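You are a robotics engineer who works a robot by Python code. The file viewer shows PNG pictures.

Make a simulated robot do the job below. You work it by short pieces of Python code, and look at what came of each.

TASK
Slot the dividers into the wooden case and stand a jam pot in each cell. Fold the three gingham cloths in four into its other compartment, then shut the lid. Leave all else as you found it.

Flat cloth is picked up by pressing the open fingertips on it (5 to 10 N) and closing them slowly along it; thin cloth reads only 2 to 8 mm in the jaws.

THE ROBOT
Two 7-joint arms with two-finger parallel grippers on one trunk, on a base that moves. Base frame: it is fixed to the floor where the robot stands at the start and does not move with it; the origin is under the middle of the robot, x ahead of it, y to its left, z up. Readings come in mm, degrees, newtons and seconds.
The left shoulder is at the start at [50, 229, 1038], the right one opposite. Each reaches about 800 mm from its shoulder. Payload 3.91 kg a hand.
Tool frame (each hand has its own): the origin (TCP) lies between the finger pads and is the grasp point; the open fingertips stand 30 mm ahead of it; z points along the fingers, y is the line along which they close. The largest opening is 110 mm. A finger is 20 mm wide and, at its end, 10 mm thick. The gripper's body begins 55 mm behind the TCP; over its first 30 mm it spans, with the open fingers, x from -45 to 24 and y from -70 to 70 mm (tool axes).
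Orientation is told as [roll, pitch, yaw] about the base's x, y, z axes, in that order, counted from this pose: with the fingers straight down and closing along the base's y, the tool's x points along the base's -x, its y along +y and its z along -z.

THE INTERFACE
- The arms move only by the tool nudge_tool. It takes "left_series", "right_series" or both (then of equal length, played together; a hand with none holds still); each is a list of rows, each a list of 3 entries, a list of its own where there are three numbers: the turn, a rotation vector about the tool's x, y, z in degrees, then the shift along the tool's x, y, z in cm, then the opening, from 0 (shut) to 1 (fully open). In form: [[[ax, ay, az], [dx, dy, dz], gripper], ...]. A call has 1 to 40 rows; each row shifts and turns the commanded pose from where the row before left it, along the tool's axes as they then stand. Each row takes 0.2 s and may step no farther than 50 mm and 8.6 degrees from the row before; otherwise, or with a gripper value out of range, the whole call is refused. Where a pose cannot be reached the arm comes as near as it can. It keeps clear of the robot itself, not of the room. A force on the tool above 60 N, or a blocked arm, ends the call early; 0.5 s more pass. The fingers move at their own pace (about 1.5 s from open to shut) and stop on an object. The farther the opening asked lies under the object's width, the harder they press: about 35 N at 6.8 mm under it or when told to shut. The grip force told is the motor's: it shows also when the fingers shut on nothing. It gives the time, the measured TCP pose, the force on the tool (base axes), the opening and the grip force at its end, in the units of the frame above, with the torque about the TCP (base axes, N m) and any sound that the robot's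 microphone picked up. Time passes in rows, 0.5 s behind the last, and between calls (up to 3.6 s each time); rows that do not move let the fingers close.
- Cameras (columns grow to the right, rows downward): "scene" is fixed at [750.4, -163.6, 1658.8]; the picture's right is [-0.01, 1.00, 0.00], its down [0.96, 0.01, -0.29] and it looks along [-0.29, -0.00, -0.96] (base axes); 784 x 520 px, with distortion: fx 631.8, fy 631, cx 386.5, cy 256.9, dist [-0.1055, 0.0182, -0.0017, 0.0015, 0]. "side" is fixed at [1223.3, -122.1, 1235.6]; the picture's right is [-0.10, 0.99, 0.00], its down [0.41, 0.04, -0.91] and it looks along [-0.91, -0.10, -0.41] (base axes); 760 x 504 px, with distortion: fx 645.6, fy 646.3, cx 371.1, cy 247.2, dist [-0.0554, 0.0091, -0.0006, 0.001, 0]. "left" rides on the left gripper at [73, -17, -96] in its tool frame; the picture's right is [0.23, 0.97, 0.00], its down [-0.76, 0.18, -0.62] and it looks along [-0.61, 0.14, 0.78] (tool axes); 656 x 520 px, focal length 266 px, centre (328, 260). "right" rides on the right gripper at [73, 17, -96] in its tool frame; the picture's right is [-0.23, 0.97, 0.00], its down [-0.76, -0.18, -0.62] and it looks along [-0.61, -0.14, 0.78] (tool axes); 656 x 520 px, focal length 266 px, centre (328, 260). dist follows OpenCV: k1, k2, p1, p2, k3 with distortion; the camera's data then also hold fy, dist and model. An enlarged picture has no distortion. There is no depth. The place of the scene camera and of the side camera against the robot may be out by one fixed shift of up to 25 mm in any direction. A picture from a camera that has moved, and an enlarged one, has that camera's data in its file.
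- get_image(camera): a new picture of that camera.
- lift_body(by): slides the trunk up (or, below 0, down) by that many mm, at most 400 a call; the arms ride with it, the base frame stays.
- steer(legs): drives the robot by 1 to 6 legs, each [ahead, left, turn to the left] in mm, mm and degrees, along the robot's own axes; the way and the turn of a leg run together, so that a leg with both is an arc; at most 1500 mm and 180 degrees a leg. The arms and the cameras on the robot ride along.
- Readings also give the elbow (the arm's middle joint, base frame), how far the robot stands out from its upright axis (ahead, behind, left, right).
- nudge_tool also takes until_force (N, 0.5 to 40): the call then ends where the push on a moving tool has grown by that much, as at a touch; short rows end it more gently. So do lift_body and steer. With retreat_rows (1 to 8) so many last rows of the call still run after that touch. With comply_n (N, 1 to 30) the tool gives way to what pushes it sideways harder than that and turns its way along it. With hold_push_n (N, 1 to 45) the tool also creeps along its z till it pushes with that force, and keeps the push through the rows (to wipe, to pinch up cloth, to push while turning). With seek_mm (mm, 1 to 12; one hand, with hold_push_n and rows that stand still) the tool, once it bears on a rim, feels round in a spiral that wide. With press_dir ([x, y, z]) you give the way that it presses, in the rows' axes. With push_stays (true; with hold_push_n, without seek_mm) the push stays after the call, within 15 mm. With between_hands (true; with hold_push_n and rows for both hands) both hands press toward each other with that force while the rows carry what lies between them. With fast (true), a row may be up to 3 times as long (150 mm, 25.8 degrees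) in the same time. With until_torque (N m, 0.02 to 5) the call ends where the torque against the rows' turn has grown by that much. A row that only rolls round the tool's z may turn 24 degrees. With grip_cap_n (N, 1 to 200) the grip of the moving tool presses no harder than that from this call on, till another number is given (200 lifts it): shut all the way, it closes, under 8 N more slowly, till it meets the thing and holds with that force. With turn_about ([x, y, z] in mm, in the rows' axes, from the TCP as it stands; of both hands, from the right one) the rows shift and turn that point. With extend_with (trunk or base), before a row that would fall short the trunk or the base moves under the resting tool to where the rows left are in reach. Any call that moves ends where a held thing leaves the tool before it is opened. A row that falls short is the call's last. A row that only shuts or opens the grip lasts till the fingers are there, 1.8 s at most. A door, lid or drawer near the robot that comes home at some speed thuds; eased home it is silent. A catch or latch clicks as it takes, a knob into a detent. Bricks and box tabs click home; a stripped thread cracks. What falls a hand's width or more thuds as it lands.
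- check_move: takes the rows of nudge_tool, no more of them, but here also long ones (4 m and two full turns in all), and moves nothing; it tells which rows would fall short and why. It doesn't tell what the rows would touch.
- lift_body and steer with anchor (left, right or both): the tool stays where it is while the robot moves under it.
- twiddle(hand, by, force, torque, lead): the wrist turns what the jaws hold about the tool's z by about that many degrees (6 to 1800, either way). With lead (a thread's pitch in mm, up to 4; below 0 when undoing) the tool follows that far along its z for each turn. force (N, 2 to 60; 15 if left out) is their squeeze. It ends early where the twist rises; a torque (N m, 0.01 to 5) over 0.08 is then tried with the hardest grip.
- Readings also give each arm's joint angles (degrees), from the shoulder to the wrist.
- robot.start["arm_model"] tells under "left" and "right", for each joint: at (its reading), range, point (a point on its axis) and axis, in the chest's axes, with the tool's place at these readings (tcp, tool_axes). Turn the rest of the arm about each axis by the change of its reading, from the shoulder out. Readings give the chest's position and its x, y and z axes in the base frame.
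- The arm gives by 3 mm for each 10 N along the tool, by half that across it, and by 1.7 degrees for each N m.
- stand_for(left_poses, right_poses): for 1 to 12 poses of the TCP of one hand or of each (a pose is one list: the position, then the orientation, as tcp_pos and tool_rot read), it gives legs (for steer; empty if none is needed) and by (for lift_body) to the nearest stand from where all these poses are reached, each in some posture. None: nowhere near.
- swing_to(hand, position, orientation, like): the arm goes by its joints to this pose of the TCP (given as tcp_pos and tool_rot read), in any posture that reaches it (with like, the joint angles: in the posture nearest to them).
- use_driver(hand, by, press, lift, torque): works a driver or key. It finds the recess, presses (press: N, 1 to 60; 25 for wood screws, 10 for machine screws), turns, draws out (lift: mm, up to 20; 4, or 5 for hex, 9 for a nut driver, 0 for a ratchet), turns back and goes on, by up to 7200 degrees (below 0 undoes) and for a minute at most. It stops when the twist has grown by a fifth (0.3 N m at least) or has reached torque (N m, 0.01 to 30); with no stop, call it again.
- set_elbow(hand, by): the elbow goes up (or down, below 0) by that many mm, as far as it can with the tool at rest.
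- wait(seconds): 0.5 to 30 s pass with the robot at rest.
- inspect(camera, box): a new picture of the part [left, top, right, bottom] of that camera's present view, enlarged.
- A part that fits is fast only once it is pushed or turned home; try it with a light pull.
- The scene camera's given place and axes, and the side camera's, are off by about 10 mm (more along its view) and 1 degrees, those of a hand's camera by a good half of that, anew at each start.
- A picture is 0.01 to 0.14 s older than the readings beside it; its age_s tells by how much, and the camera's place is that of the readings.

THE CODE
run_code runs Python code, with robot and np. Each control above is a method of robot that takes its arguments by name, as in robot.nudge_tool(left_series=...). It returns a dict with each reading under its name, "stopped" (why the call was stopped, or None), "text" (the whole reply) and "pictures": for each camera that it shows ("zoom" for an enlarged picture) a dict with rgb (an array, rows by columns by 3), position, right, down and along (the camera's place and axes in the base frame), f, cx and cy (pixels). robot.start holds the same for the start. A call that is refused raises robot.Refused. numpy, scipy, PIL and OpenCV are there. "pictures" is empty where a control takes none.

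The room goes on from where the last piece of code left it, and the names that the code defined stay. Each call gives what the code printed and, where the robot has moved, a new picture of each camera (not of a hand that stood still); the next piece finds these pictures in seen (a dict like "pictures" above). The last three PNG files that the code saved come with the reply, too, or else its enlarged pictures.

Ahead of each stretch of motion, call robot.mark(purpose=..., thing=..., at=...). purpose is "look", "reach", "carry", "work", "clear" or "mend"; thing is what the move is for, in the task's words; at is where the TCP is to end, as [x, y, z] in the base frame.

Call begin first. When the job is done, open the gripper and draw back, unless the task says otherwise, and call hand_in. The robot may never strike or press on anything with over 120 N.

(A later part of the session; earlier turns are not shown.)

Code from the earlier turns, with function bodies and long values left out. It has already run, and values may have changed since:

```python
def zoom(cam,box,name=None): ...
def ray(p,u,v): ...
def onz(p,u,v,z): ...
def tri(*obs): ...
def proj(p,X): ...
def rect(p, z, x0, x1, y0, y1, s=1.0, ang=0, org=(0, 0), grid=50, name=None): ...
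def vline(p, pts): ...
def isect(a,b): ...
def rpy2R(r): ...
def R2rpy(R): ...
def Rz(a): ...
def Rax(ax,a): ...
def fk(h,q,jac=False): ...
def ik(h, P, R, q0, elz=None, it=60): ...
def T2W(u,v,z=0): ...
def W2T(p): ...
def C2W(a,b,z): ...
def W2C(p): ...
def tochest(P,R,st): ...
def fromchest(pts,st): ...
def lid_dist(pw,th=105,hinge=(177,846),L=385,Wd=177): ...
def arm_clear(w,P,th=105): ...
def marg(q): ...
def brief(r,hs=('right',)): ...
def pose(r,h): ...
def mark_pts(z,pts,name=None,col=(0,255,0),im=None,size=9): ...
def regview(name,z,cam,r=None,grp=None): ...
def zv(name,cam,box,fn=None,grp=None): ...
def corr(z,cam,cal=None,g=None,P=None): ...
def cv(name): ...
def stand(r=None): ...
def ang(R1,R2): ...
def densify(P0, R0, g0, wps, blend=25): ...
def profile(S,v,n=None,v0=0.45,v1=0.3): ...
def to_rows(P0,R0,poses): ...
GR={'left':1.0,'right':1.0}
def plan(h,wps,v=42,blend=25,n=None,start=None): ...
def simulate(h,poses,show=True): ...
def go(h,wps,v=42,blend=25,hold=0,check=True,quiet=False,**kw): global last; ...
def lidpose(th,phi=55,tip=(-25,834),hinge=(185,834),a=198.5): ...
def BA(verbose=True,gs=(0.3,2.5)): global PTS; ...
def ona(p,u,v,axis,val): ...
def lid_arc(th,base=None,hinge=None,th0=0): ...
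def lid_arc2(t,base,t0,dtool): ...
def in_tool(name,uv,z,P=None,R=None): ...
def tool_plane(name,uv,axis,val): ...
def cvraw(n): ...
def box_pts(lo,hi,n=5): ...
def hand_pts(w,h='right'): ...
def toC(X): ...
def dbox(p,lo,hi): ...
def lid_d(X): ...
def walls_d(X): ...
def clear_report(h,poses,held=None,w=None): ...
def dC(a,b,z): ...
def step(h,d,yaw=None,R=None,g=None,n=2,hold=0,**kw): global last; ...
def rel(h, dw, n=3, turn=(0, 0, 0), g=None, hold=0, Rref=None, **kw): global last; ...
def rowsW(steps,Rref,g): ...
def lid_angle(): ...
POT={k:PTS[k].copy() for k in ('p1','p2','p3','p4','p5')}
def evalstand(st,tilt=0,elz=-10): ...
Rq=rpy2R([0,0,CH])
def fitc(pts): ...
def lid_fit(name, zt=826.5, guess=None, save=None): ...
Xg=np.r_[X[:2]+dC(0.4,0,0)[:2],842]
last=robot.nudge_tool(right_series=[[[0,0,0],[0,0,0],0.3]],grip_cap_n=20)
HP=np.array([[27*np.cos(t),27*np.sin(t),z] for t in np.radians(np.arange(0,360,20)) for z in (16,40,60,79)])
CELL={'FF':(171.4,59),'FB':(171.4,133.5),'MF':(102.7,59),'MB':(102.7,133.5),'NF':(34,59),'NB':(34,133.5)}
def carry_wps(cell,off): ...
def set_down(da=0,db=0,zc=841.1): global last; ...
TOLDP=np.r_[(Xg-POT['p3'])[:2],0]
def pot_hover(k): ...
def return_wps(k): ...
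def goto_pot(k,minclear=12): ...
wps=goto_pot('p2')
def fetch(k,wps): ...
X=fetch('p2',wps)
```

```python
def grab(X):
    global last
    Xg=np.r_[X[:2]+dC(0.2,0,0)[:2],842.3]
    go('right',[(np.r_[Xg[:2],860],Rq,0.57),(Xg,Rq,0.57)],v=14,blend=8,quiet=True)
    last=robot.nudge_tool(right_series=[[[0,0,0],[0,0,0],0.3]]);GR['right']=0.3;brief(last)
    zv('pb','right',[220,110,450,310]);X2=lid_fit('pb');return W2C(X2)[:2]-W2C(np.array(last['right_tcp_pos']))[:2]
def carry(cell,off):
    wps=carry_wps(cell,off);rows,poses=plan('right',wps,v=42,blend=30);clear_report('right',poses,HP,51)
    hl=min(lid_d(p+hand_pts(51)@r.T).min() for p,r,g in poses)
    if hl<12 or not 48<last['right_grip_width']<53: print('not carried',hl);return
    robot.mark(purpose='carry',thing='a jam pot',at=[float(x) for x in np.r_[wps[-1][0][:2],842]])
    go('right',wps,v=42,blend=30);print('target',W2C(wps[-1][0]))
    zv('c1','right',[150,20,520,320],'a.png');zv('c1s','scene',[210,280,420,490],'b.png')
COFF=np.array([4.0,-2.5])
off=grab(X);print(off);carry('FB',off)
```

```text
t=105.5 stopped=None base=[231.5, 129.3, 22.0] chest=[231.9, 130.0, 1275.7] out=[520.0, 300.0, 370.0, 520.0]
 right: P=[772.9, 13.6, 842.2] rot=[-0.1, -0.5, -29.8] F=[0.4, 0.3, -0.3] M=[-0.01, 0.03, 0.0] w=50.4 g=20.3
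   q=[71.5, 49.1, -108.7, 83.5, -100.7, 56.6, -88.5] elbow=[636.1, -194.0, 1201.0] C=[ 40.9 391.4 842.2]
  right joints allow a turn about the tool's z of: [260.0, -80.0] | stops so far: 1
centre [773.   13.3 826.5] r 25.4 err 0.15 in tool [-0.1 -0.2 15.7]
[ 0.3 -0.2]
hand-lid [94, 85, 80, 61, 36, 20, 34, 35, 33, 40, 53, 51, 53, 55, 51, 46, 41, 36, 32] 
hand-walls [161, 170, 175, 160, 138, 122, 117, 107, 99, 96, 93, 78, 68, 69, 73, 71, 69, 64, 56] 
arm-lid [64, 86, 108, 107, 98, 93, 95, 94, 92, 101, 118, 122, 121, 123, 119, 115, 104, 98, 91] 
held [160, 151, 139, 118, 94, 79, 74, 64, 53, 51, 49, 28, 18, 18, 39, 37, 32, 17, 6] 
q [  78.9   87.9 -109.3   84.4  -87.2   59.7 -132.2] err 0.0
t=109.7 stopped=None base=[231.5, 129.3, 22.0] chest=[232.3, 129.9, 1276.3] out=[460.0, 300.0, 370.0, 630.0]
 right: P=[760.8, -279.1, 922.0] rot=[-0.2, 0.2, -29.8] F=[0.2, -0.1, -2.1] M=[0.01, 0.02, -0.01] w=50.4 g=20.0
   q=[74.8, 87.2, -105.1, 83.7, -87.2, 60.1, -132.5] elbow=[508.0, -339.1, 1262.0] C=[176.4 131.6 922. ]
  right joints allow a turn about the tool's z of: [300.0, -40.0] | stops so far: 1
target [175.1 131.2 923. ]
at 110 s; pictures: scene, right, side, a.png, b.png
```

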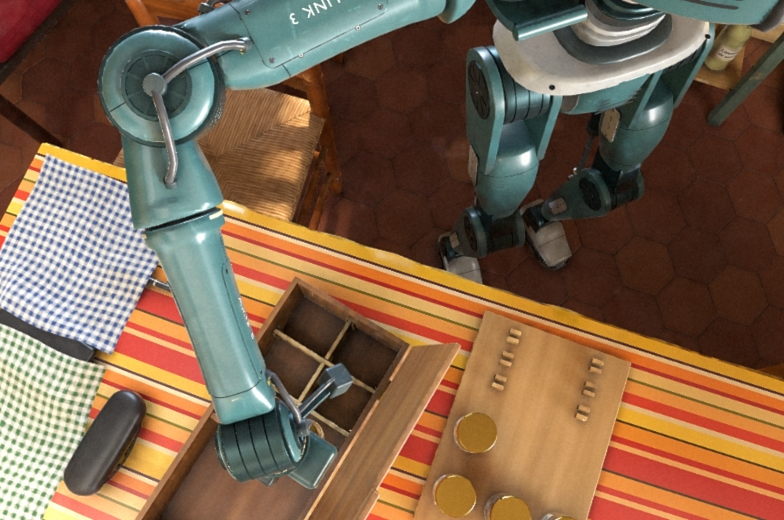

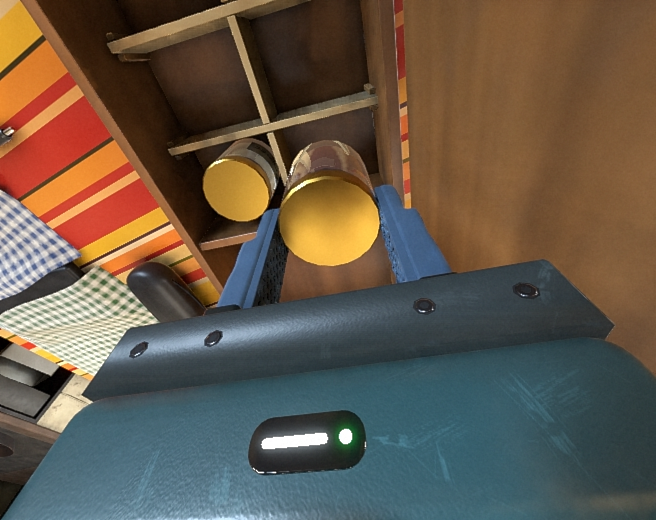

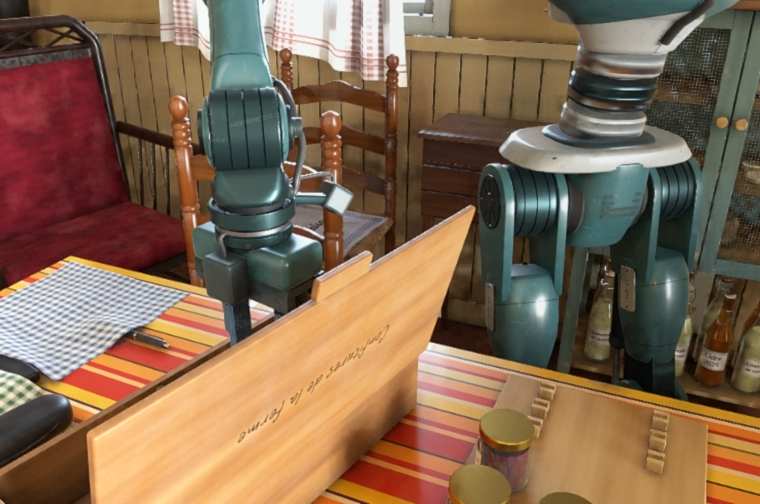

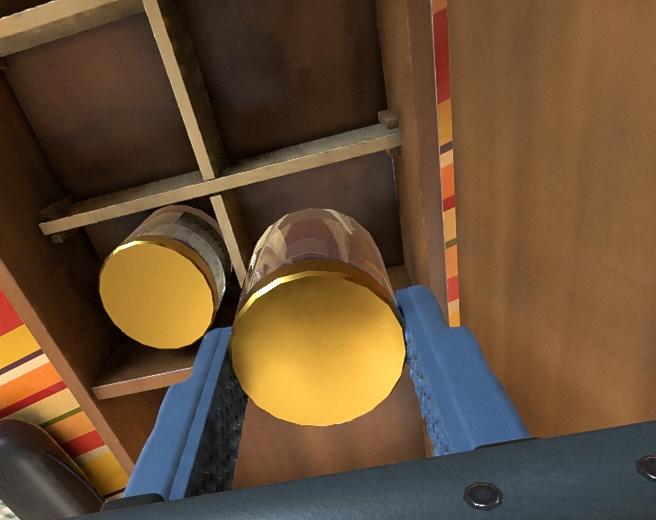

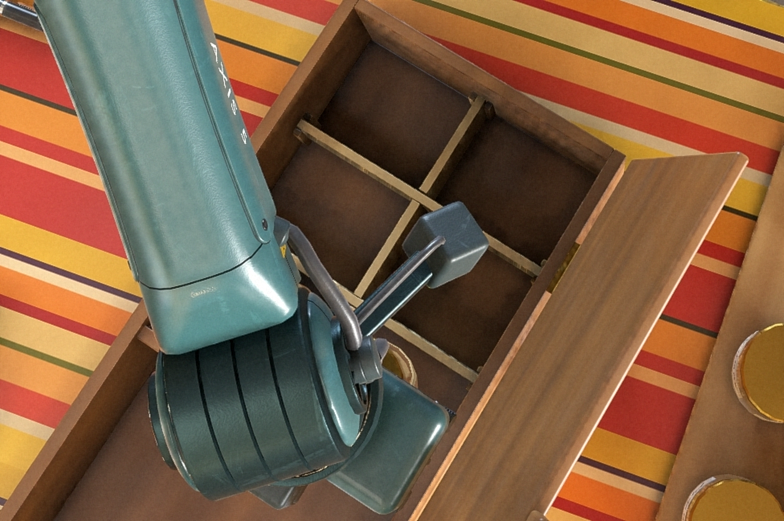

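```python
c=cv('c1s');print('body edge',[W2C(onz(c,*uv,980)) for uv in [(455,412),(400,512)]],'lid root',W2C(onz(c,627,158,842)),'lid top',W2C(onz(c,740,152,1014)))
X1=lid_fit('c1',guess=C2W(175,57,0));print(W2C(X1))
P,R=pose(last,'right');print(lid_d(np.r_[P[:2],842]+hand_pts(58)@R.T).min())
set_down(-1.0,-0.8)
zv('c1','right',[150,20,520,320],'a.png');
```

```text
body edge [array([149.6, 188.4, 980. ]), array([196. , 190.2, 980. ])] lid root [ -4.4 188.9 842. ] lid top [  -6.3  238.5 1014. ]
centre [ 723.4 -343.9  826.5] r 24.9 err 0.16 in tool [ -0.  -74.5  95.8]
[176.2  56.8 826.5]
10.02877526428413
t=112.9 stopped=stopped in row 6 (right hand): the force on the tool changed by as much as was asked; the commanded pose now lies on the row's line, as far along as the tool got base=[231.6, 129.2, 22.0] chest=[231.9, 129.9, 1275.3] out=[460.0, 300.0, 370.0, 630.0]
 right: P=[759.5, -278.7, 841.9] rot=[0.2, 0.4, -29.8] F=[-0.7, 0.1, -1.8] M=[-0.01, -0.1, 0.01] w=50.4 g=20.3
   q=[68.6, 78.0, -113.9, 73.4, -79.2, 46.1, -136.5] elbow=[544.0, -314.0, 1238.0] C=[175.  131.3 841.9]
  right joints allow a turn about the tool's z of: [310.0, -30.0] | stops so far: 1 | stopped in row 6 (right hand): the force on the tool changed by as much as was asked; the commanded pose now lies on the row's line, as far along as the tool got
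t=113.5 stopped=None base=[231.5, 129.3, 22.0] chest=[232.0, 130.0, 1275.4] out=[460.0, 300.0, 370.0, 630.0]
 right: P=[759.8, -278.8, 841.8] rot=[0.2, 0.4, -29.8] F=[-0.3, 0.3, 0.1] M=[-0.04, -0.05, 0.0] w=57.4 g=0.2
   q=[68.6, 77.9, -113.8, 73.3, -79.1, 46.1, -136.6] elbow=[544.0, -314.0, 1238.0] C=[175.3 131.4 841.8]
  right joints allow a turn about the tool's z of: [310.0, -30.0] | stops so far: 1
ok True [0.3, 0.0, -2.1]
at 114 s; pictures: scene, right, side, a.png
```

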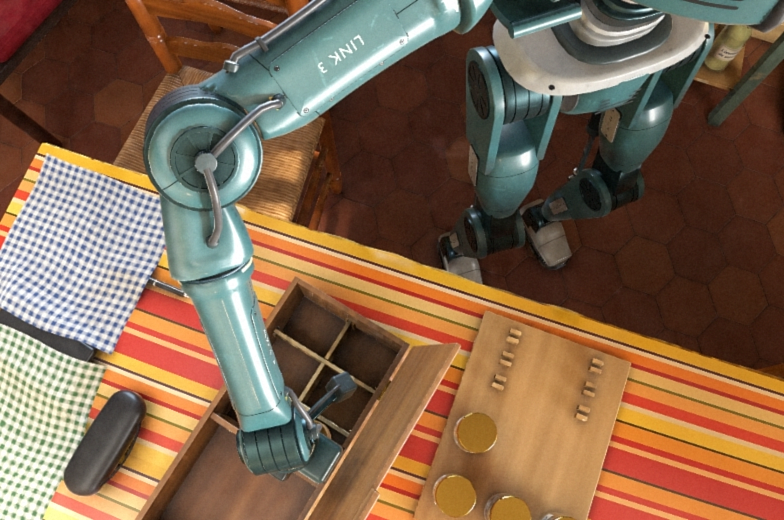

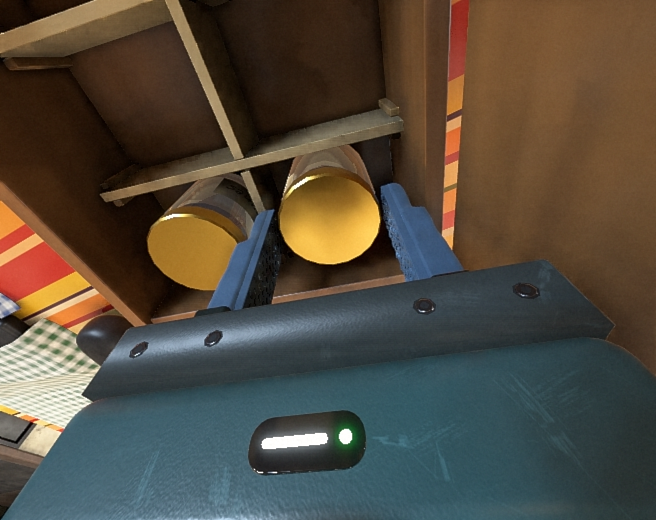

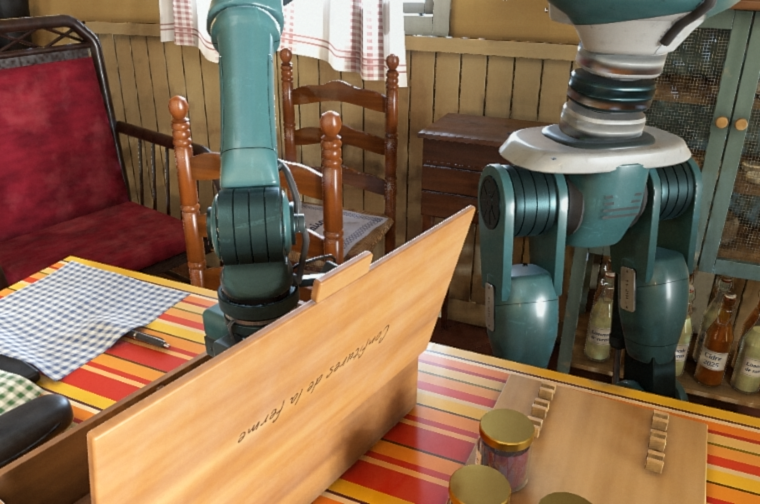

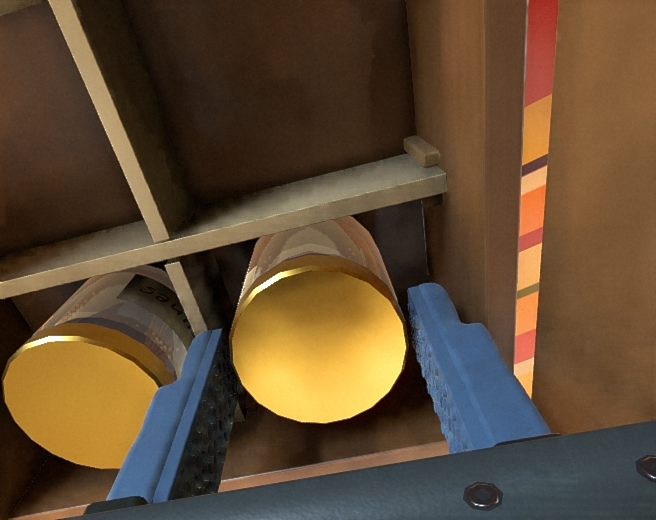

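```python
TOLDP=np.array([5.3,-4.7,0])
wps=goto_pot('p1')
```

```text
hand-lid [15, 23, 30, 36, 43, 46, 43, 50, 44, 31, 33, 40, 33, 12, 17, 20, 25, 29] 
hand-walls [9, 23, 31, 35, 40, 28, 35, 63, 73, 75, 80, 99, 104, 93, 95, 93, 86, 85] 
arm-lid [66, 75, 86, 94, 100, 103, 102, 103, 84, 66, 63, 70, 66, 55, 54, 45, 24, 16] 
held [] 
q [  73.8   60.4 -114.6   91.5 -101.3   51.9  -91.3] err 0.0
at 114 s; pictures: none, as the robot has not moved
```

```python
wps=return_wps('p1');wps[3]=(C2W(-92,330,897),Rq,0.57);wps[4]=(C2W(30,335,892),Rq,0.57)
rows,poses=plan('right',wps,v=44,blend=30);clear_report('right',poses)
X=fetch('p1',wps)
```

```text
hand-lid [15, 23, 30, 36, 42, 46, 44, 49, 48, 30, 32, 36, 49, 37, 29, 30, 24, 21] 
hand-walls [9, 22, 31, 35, 39, 28, 33, 61, 72, 75, 77, 94, 118, 115, 107, 107, 96, 90] 
arm-lid [66, 75, 86, 93, 100, 103, 101, 103, 87, 68, 62, 68, 74, 68, 61, 59, 46, 37] 
held [] 
q [  77.    63.4 -113.5   95.7 -100.9   56.   -91.2] err 0.0
t=117.6 stopped=None base=[231.5, 129.3, 22.0] chest=[231.9, 130.0, 1276.0] out=[470.0, 300.0, 370.0, 560.0]
 right: P=[746.7, -56.2, 870.9] rot=[-0.1, -0.3, -29.8] F=[-0.3, 0.1, 0.0] M=[-0.01, -0.04, 0.02] w=63.3 g=0.1
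   q=[74.4, 63.6, -110.3, 95.8, -102.4, 57.1, -91.1] elbow=[601.0, -258.9, 1228.1] C=[ 53.  317.8 870.9]
  right joints allow a turn about the tool's z of: [260.0, -80.0] | stops so far: 1
centre [747.4 -56.1 826.5] r 25.4 err 0.29 in tool [-0.3  0.5 44.4]
hand-lid [24, 28] 
hand-walls [85, 84] 
arm-lid [24, 14] 
held [] 
q [  71.1   61.  -111.    91.5 -102.4   53.2  -91.7] err 0.0
at 118 s; pictures: scene, right, side, a.png
```

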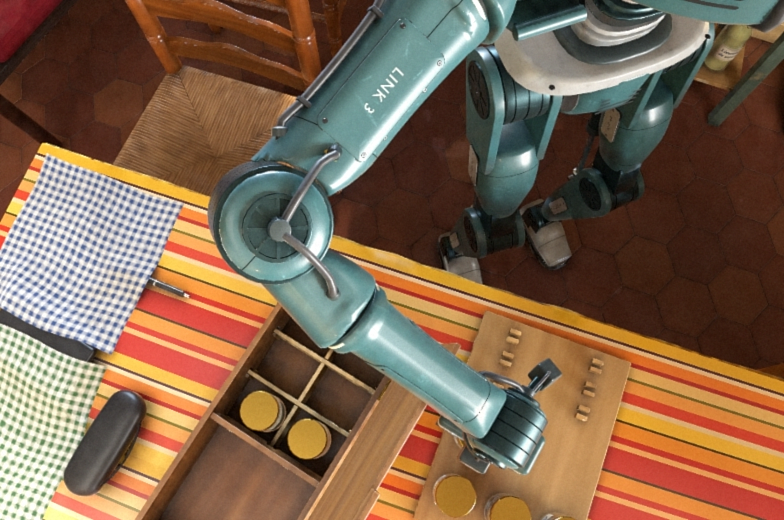

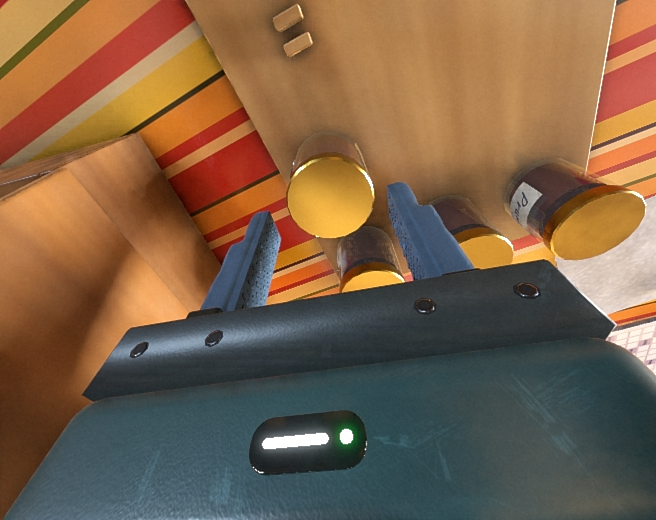

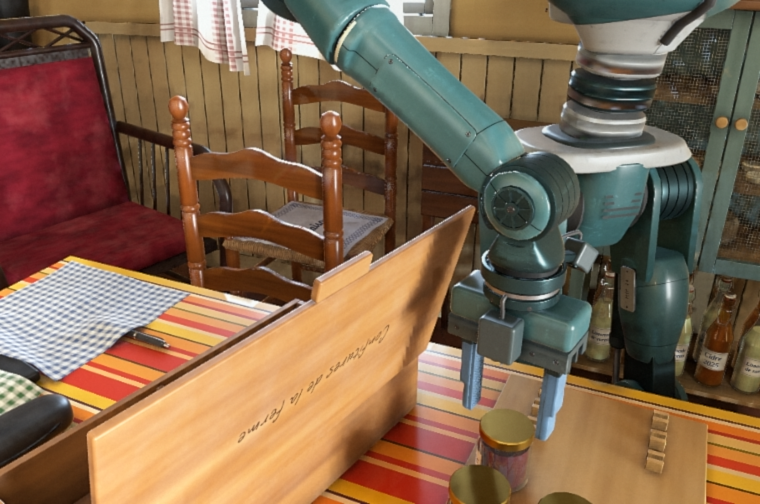

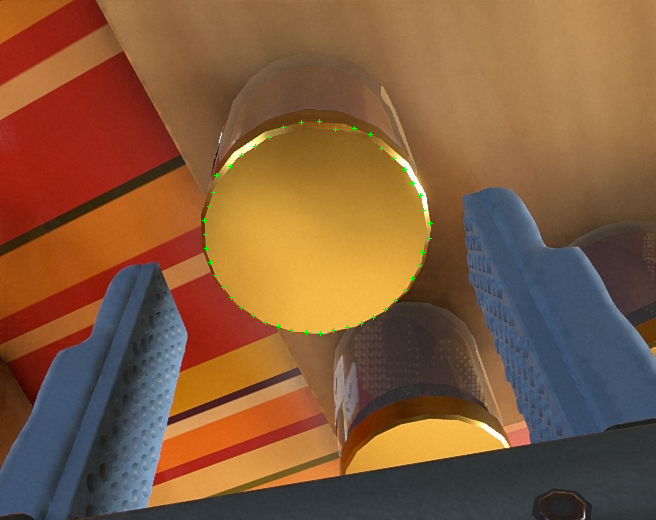

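```python
def carry_wps(cell,off):
    P,R=pose(last,'right');p=W2C(P);t=np.array(CELL[cell])+COFF-off;g=GR['right']
    if p[1]<345: w=[(C2W(p[0]-8,342,905),Rq,g),(C2W(-45,345,930),Rq,g),(C2W(-95,290,936),Rq,g)]
    else:
        w=[(np.r_[P[:2],936],Rq,g)]
        if p[0]>80: w.append((C2W(-10,max(p[1]-45,360),936),Rq,g))
        w+=[(C2W(-95,295,936),Rq,g)]
    w+=[(C2W(-80,125,936),Rq,g)]
    if t[0]>60 and t[1]>100: w.append((C2W(10,108,936),Rq,g))
    elif t[1]>100: w.append((C2W(-15,112,936),Rq,g))
    w+=[(C2W(t[0]-12,t[1]-(3 if t[1]>100 else -1),935),Rq,g),(C2W(*t,923),Rq,g)]
    return w
COFF=np.array([3.2,-2.7])
off=grab(X);print(off);carry('MF',off)
```

```text
t=120.1 stopped=None base=[231.5, 129.2, 22.0] chest=[231.9, 129.9, 1276.2] out=[470.0, 300.0, 370.0, 560.0]
 right: P=[747.7, -55.5, 842.8] rot=[-0.1, 0.2, -30.1] F=[-0.2, -0.1, 0.1] M=[-0.01, -0.02, 0.01] w=50.4 g=20.7
   q=[72.3, 60.5, -112.5, 91.3, -101.6, 52.9, -91.6] elbow=[608.1, -247.0, 1217.9] C=[ 53.5 318.9 842.8]
  right joints allow a turn about the tool's z of: [260.0, -80.0] | stops so far: 1
centre [748.1 -56.  826.5] r 25.4 err 0.23 in tool [-0.6 -0.2 16.3]
[ 0.6 -0.2]
hand-lid [30, 33, 35, 37, 33, 44, 38, 36, 33, 51, 55, 58, 71, 85, 99, 105, 104] 
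hand-walls [98, 115, 127, 132, 133, 125, 115, 102, 98, 96, 87, 71, 67, 72, 69, 63, 55] 
arm-lid [31, 58, 78, 87, 94, 97, 98, 93, 97, 110, 124, 127, 135, 147, 159, 163, 160] 
held [97, 99, 100, 98, 95, 86, 74, 58, 52, 53, 41, 19, 18, 20, 31, 22, 18] 
q [  78.1  105.  -112.5  101.   -93.8   56.1 -131.5] err 0.0
t=124.0 stopped=None base=[231.5, 129.3, 22.0] chest=[232.1, 129.8, 1275.3] out=[460.0, 300.0, 370.0, 620.0]
 right: P=[662.5, -309.6, 922.4] rot=[0.1, -0.1, -30.1] F=[-0.6, 0.2, -1.9] M=[-0.03, -0.08, 0.0] w=50.4 g=20.7
   q=[77.6, 104.8, -112.0, 100.9, -93.5, 55.9, -131.5] elbow=[419.9, -368.9, 1280.9] C=[106.3  56.2 922.4]
  right joints allow a turn about the tool's z of: [300.0, -40.0] | stops so far: 1
target [105.3  56.5 923. ]
at 124 s; pictures: scene, right, side, a.png, b.png
```

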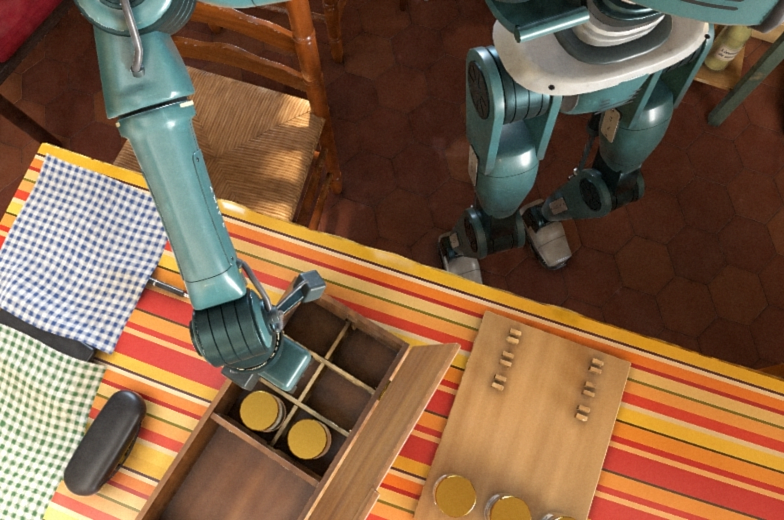

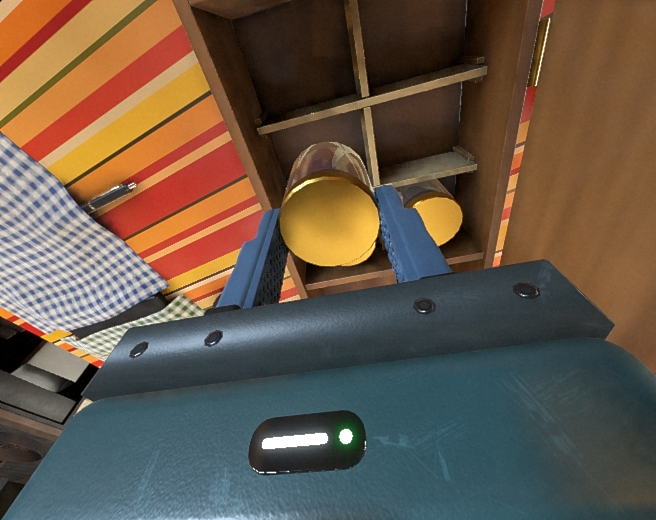

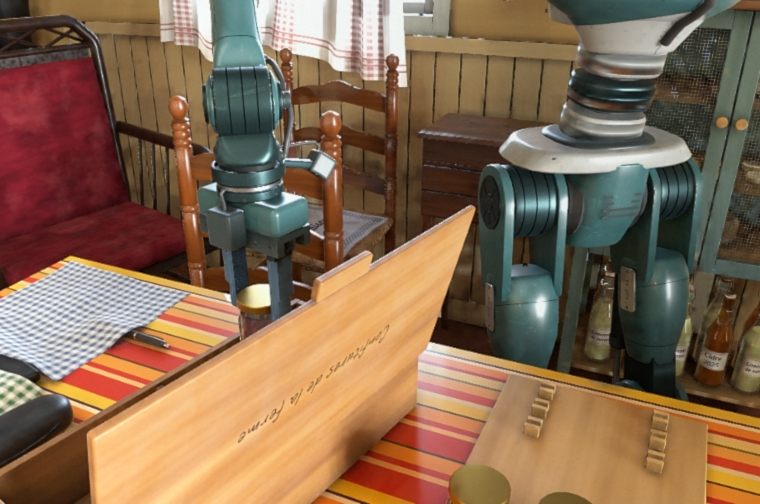

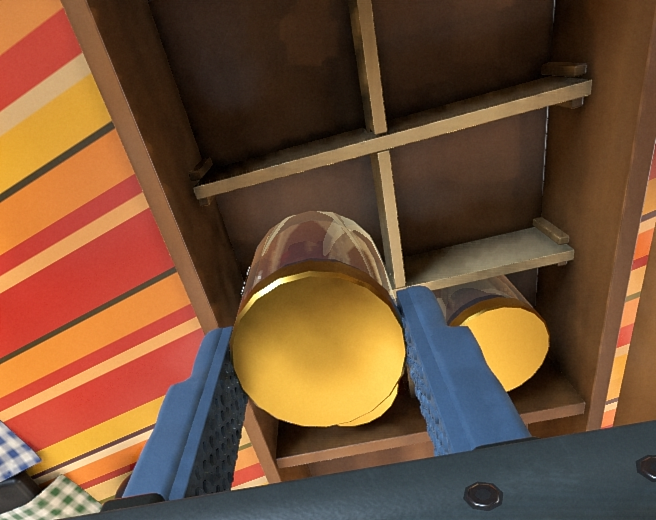

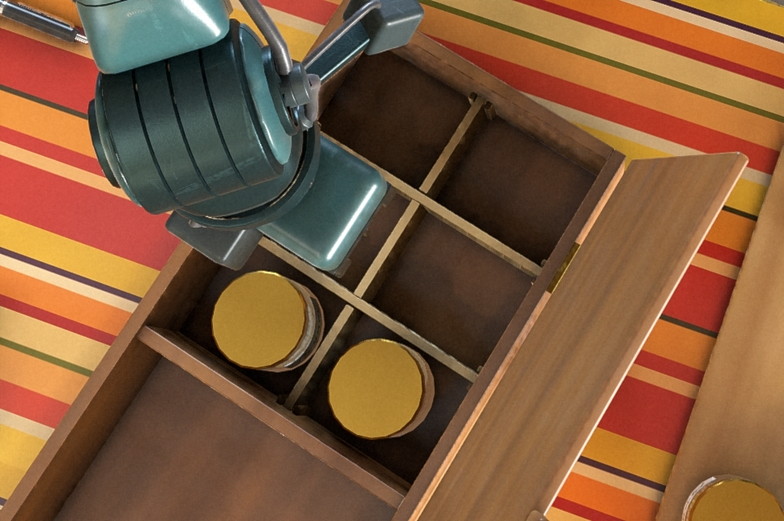

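```python
c=cv('c1s');print([W2C(onz(c,*uv,826.5)) for uv in [(258,320),(376,389)]])
c=cvraw('c1');print([W2C(onz(c,*uv,799)) for uv in [(197,200),(385,150),(402,289),(573,249)]])
if set_down(-0.3,0.2):
    wps=goto_pot('p6');print(robot.check_move(right_series=plan('right',wps+[(wps[-1][0]-[0,0,30],Rq,0.57)],v=44,blend=30)[0])['text'])
```

```text
[array([171.4,  62.2, 826.5]), array([168.4, 136.3, 826.5])]
[array([ 76.2,   8.4, 799. ]), array([ 76.,  94., 799.]), array([139.9,  93.9, 799. ]), array([138.8, 177.2, 799. ])]
t=127.0 stopped=stopped in row 6 (right hand): the force on the tool changed by as much as was asked; the commanded pose now lies on the row's line, as far along as the tool got base=[231.5, 129.3, 22.0] chest=[232.0, 130.2, 1275.3] out=[460.0, 300.0, 370.0, 620.0]
 right: P=[663.1, -308.6, 842.1] rot=[0.1, -0.1, -30.0] F=[0.3, 0.2, -2.2] M=[-0.02, 0.03, 0.01] w=50.4 g=20.3
   q=[70.4, 92.9, -121.3, 90.9, -89.5, 38.9, -130.6] elbow=[477.2, -353.1, 1265.3] C=[106.4  57.4 842.1]
  right joints allow a turn about the tool's z of: [300.0, -40.0] | stops so far: 1 | stopped in row 6 (right hand): the force on the tool changed by as much as was asked; the commanded pose now lies on the row's line, as far along as the tool got
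t=127.5 stopped=None base=[231.5, 129.3, 22.0] chest=[232.0, 130.1, 1275.4] out=[460.0, 300.0, 370.0, 620.0]
 right: P=[662.5, -308.7, 842.0] rot=[0.1, -0.1, -30.0] F=[0.3, 0.1, -0.2] M=[-0.01, 0.04, 0.02] w=57.4 g=0.1
   q=[70.4, 93.0, -121.4, 91.0, -89.6, 38.8, -130.6] elbow=[477.2, -353.1, 1265.3] C=[105.9  57.  842. ]
  right joints allow a turn about the tool's z of: [300.0, -40.0] | stops so far: 1
ok True [-0.1, 0.0, -1.9]
hand-lid [87, 92, 82, 69, 56, 49, 50, 36, 32, 35, 37, 44, 67, 102, 134, 149, 161, 173, 180, 184] 
hand-walls [5, 21, 32, 32, 28, 47, 70, 74, 77, 85, 102, 121, 150, 183, 214, 228, 239, 247, 241, 238] 
arm-lid [138, 143, 135, 123, 112, 107, 99, 77, 64, 66, 69, 72, 83, 98, 110, 114, 117, 113, 100, 93] 
held [] 
q [  70.2   29.3 -104.2   44.2  -85.1   61.  -112.3] err 0.0
every row is in reach
at 128 s; pictures: scene, right, side
```

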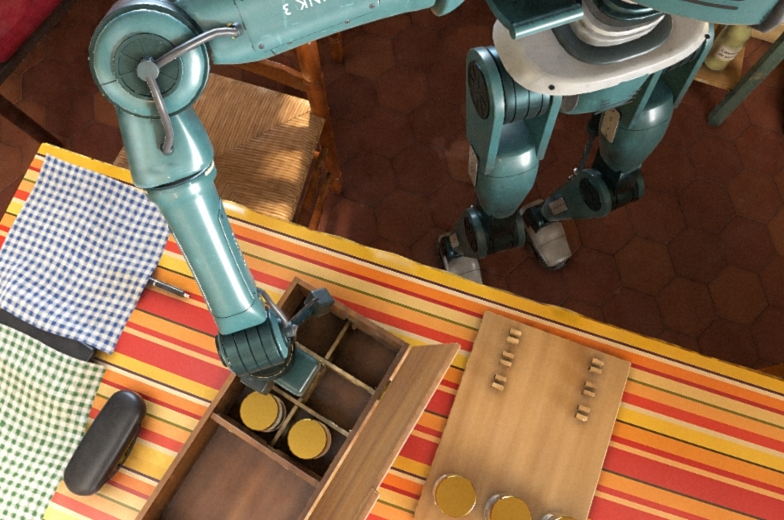

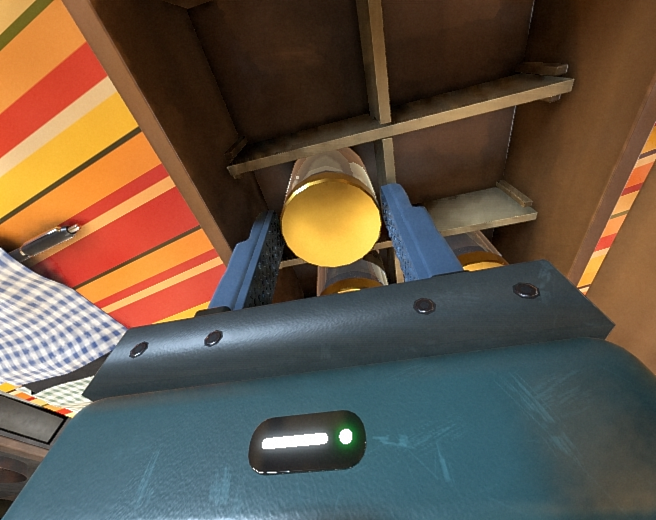

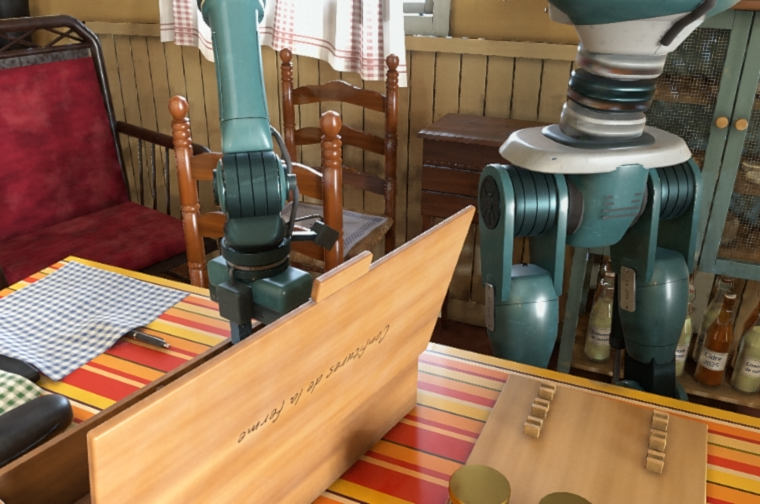

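```python
X=fetch('p6',wps)
```

```text
t=131.8 stopped=None base=[231.5, 129.2, 22.0] chest=[232.0, 130.1, 1275.8] out=[630.0, 300.0, 370.0, 440.0]
 right: P=[876.0, 55.5, 871.4] rot=[-0.1, 0.0, -29.8] F=[0.0, 0.1, 0.0] M=[0.0, 0.01, 0.0] w=63.3 g=0.1
   q=[72.8, 32.6, -102.4, 50.8, -87.8, 64.3, -109.0] elbow=[660.1, -107.1, 1191.1] C=[109.4 479.1 871.4]
  right joints allow a turn about the tool's z of: [280.0, -60.0] | stops so far: 1
centre [877.6  54.1 826.5] r 25.3 err 0.3 in tool [-2.1 -0.3 44.9]
hand-lid [179, 183] 
hand-walls [241, 237] 
arm-lid [98, 90] 
held [] 
q [  69.3   29.5 -101.9   44.1  -86.9   61.7 -112.4] err 0.0
at 132 s; pictures: scene, right, side, a.png
```

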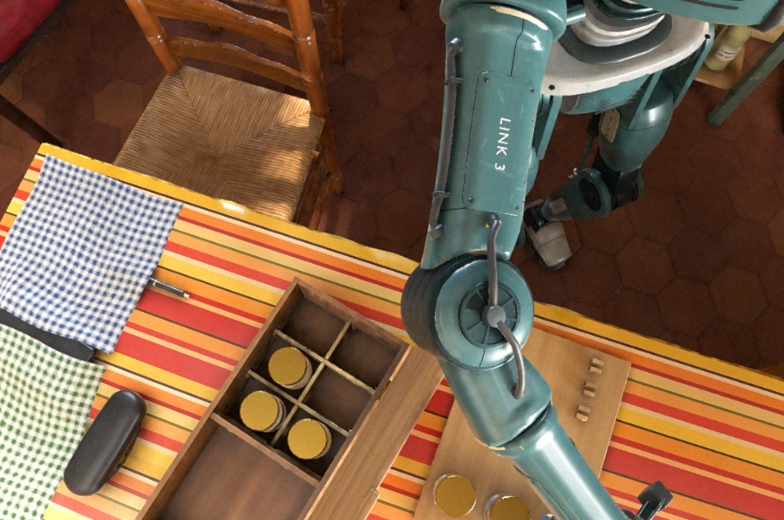

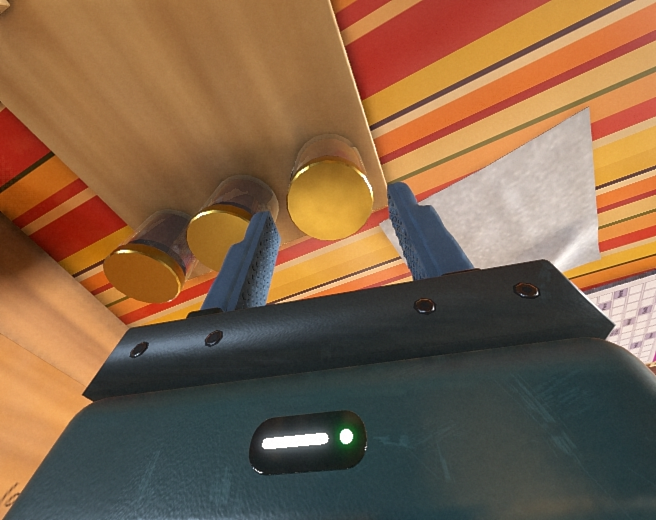

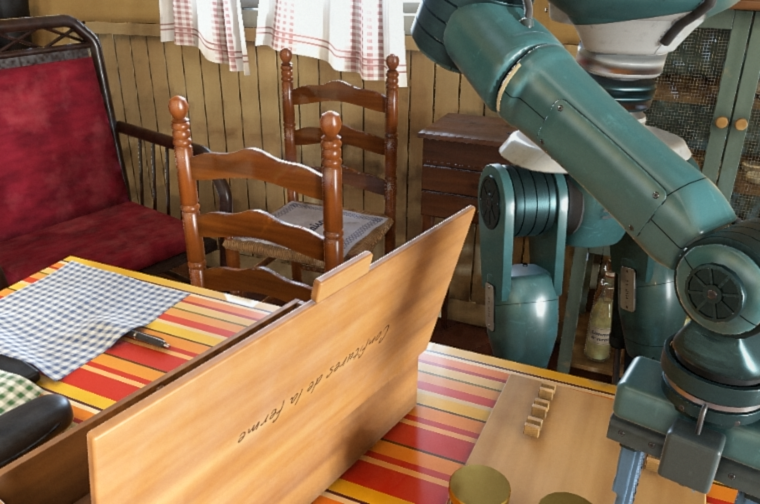

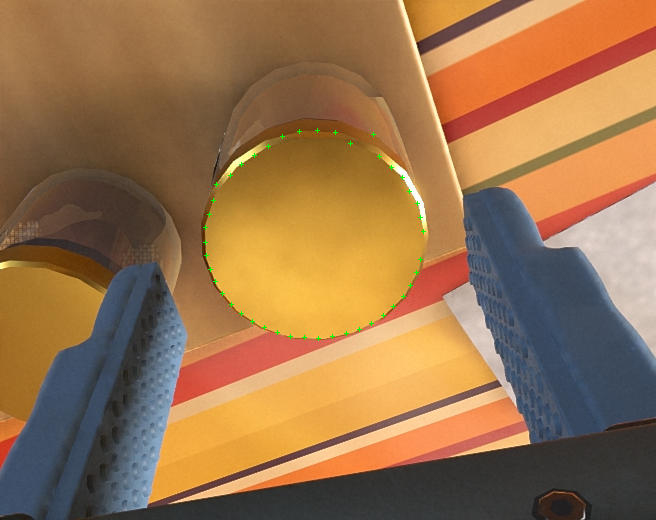

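```python
COFF=np.array([4.5,-3.8])
off=grab(X);print(off);carry('MB',off)
```

```text
t=134.0 stopped=None base=[231.5, 129.3, 22.0] chest=[232.0, 130.1, 1275.8] out=[630.0, 300.0, 370.0, 420.0]
 right: P=[878.1, 54.3, 842.5] rot=[0.2, 0.1, -29.8] F=[0.2, 0.2, -0.2] M=[-0.02, 0.01, 0.0] w=50.4 g=20.2
   q=[69.3, 29.3, -101.6, 43.8, -87.0, 61.8, -112.8] elbow=[656.1, -92.1, 1172.9] C=[111.8 479.1 842.5]
  right joints allow a turn about the tool's z of: [280.0, -60.0] | stops so far: 1
centre [878.3  53.9 826.5] r 25.4 err 0.19 in tool [-0.5 -0.3 16. ]
[ 0.4 -0.3]
hand-lid [178, 171, 167, 157, 143, 126, 96, 63, 46, 44, 37, 34, 43, 53, 49, 54, 53, 44, 37, 33] 
hand-walls [242, 255, 261, 251, 237, 221, 193, 164, 141, 125, 108, 99, 97, 92, 75, 67, 71, 70, 65, 56] 
arm-lid [100, 119, 138, 139, 135, 131, 121, 110, 103, 101, 95, 93, 103, 120, 122, 122, 120, 114, 107, 100] 
held [245, 235, 224, 211, 197, 181, 153, 124, 101, 85, 65, 54, 52, 48, 24, 18, 19, 35, 28, 23] 
q [  80.1   95.6 -111.9  102.   -96.2   58.7 -120.2] err 0.0
t=138.4 stopped=None base=[231.5, 129.2, 22.0] chest=[232.3, 130.0, 1275.4] out=[460.0, 300.0, 370.0, 590.0]
 right: P=[700.7, -245.8, 923.6] rot=[-0.1, -0.1, -29.8] F=[0.0, 0.0, -2.4] M=[0.0, 0.0, 0.0] w=50.4 g=20.7
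   q=[78.3, 95.4, -110.0, 102.0, -96.2, 58.9, -120.1] elbow=[469.0, -356.1, 1270.9] C=[107.7 130.5 923.6]
  right joints allow a turn about the tool's z of: [290.0, -50.0] | stops so far: 1
target [106.8 130.  923. ]
at 138 s; pictures: scene, right, side, a.png, b.png
```

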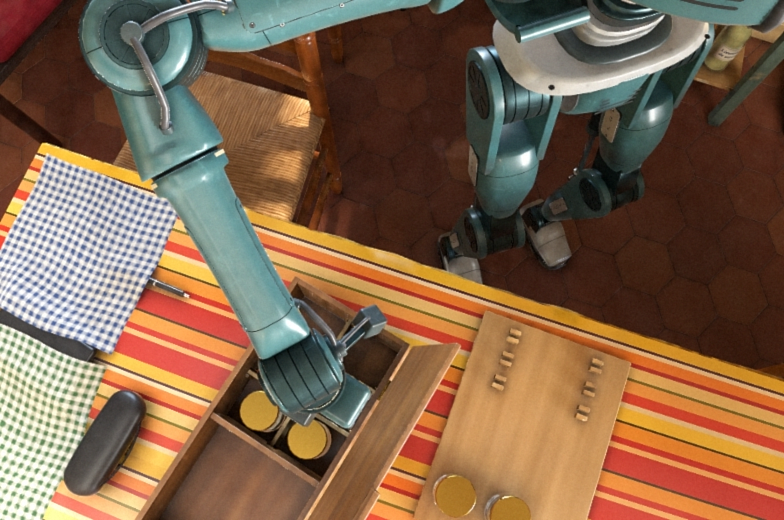

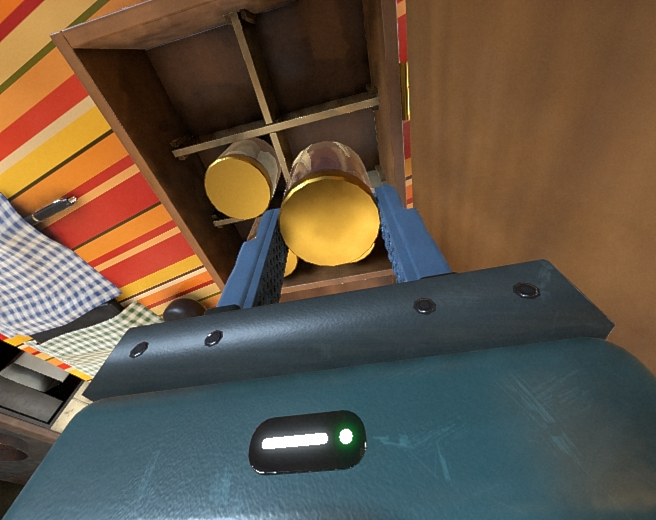

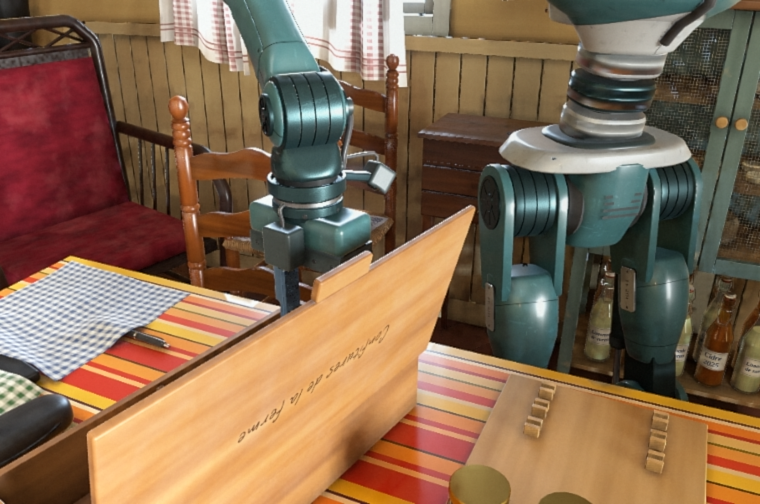

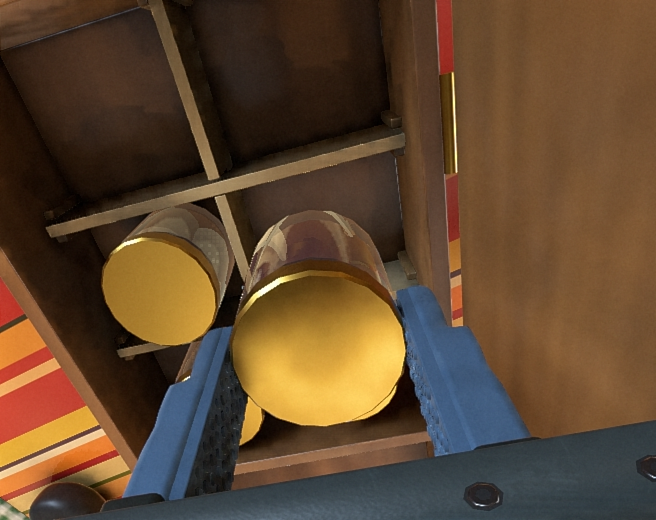

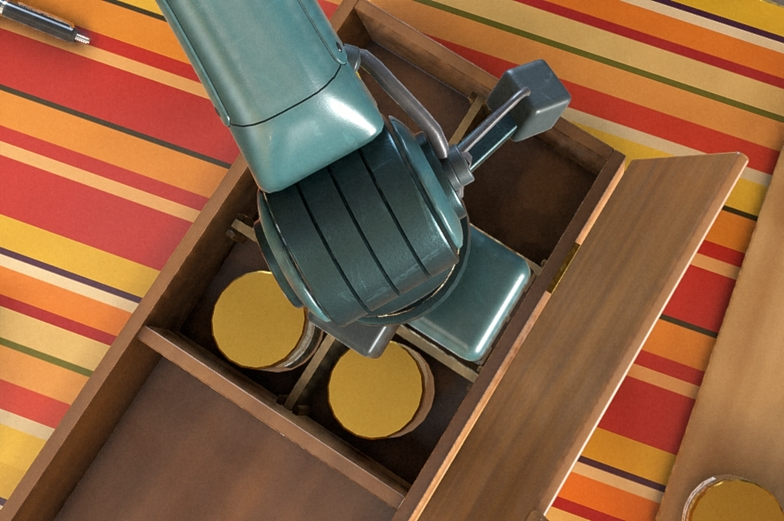

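```python
if set_down(0,0):
    wps=goto_pot('p5');X=fetch('p5',wps)
```

```text
t=141.5 stopped=stopped in row 6 (right hand): the force on the tool changed by as much as was asked; the commanded pose now lies on the row's line, as far along as the tool got base=[231.5, 129.3, 22.0] chest=[232.0, 130.1, 1275.3] out=[460.0, 300.0, 370.0, 590.0]
 right: P=[699.9, -246.0, 842.0] rot=[-0.1, -0.1, -29.8] F=[-0.1, -0.1, -2.2] M=[0.02, -0.02, -0.02] w=50.4 g=20.5
   q=[68.9, 85.1, -115.7, 91.9, -94.9, 43.4, -118.9] elbow=[513.9, -334.9, 1250.8] C=[107.1 130.  842. ]
  right joints allow a turn about the tool's z of: [290.0, -50.0] | stops so far: 1 | stopped in row 6 (right hand): the force on the tool changed by as much as was asked; the commanded pose now lies on the row's line, as far along as the tool got
t=142.1 stopped=None base=[231.5, 129.2, 22.0] chest=[232.1, 130.1, 1275.4] out=[460.0, 300.0, 370.0, 590.0]
 right: P=[700.1, -245.3, 842.0] rot=[-0.1, -0.1, -29.8] F=[-0.2, -0.2, -0.4] M=[0.02, -0.03, -0.01] w=57.4 g=0.0
   q=[68.9, 85.0, -115.7, 92.0, -95.0, 43.5, -118.7] elbow=[513.9, -334.1, 1251.0] C=[106.9 130.7 842. ]
  right joints allow a turn about the tool's z of: [290.0, -50.0] | stops so far: 1
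ok True [0.3, 0.0, -2.0]
hand-lid [16, 25, 36, 45, 43, 48, 49, 31, 34, 35, 31, 39, 65, 78, 88, 101, 110, 113] 
hand-walls [9, 24, 35, 30, 30, 56, 73, 76, 79, 93, 102, 121, 145, 157, 167, 175, 173, 168] 
arm-lid [67, 81, 93, 102, 102, 104, 91, 70, 63, 67, 64, 70, 80, 85, 88, 85, 70, 62] 
held [] 
q [  71.1   43.2 -106.7   60.2  -87.6   57.5 -109.8] err 0.0
t=146.2 stopped=None base=[231.5, 129.2, 22.0] chest=[232.1, 130.1, 1274.9] out=[580.0, 300.0, 370.0, 500.0]
 right: P=[852.7, -14.5, 871.5] rot=[-0.3, 0.1, -30.1] F=[-0.2, 0.2, 0.0] M=[-0.03, -0.02, -0.01] w=61.9 g=0.1
   q=[73.0, 45.9, -103.4, 64.8, -90.2, 62.1, -107.7] elbow=[643.9, -176.9, 1203.0] C=[124.1 406.8 871.5]
  right joints allow a turn about the tool's z of: [280.0, -60.0] | stops so far: 1
centre [852.4 -15.6 826.5] r 25.3 err 0.3 in tool [-0.3 -0.9 45. ]
hand-lid [109, 112] 
hand-walls [173, 167] 
arm-lid [68, 59] 
held [] 
q [  69.5   43.8 -103.4   60.4  -89.7   58.7 -109.7] err 0.0
at 146 s; pictures: scene, right, side, a.png
```

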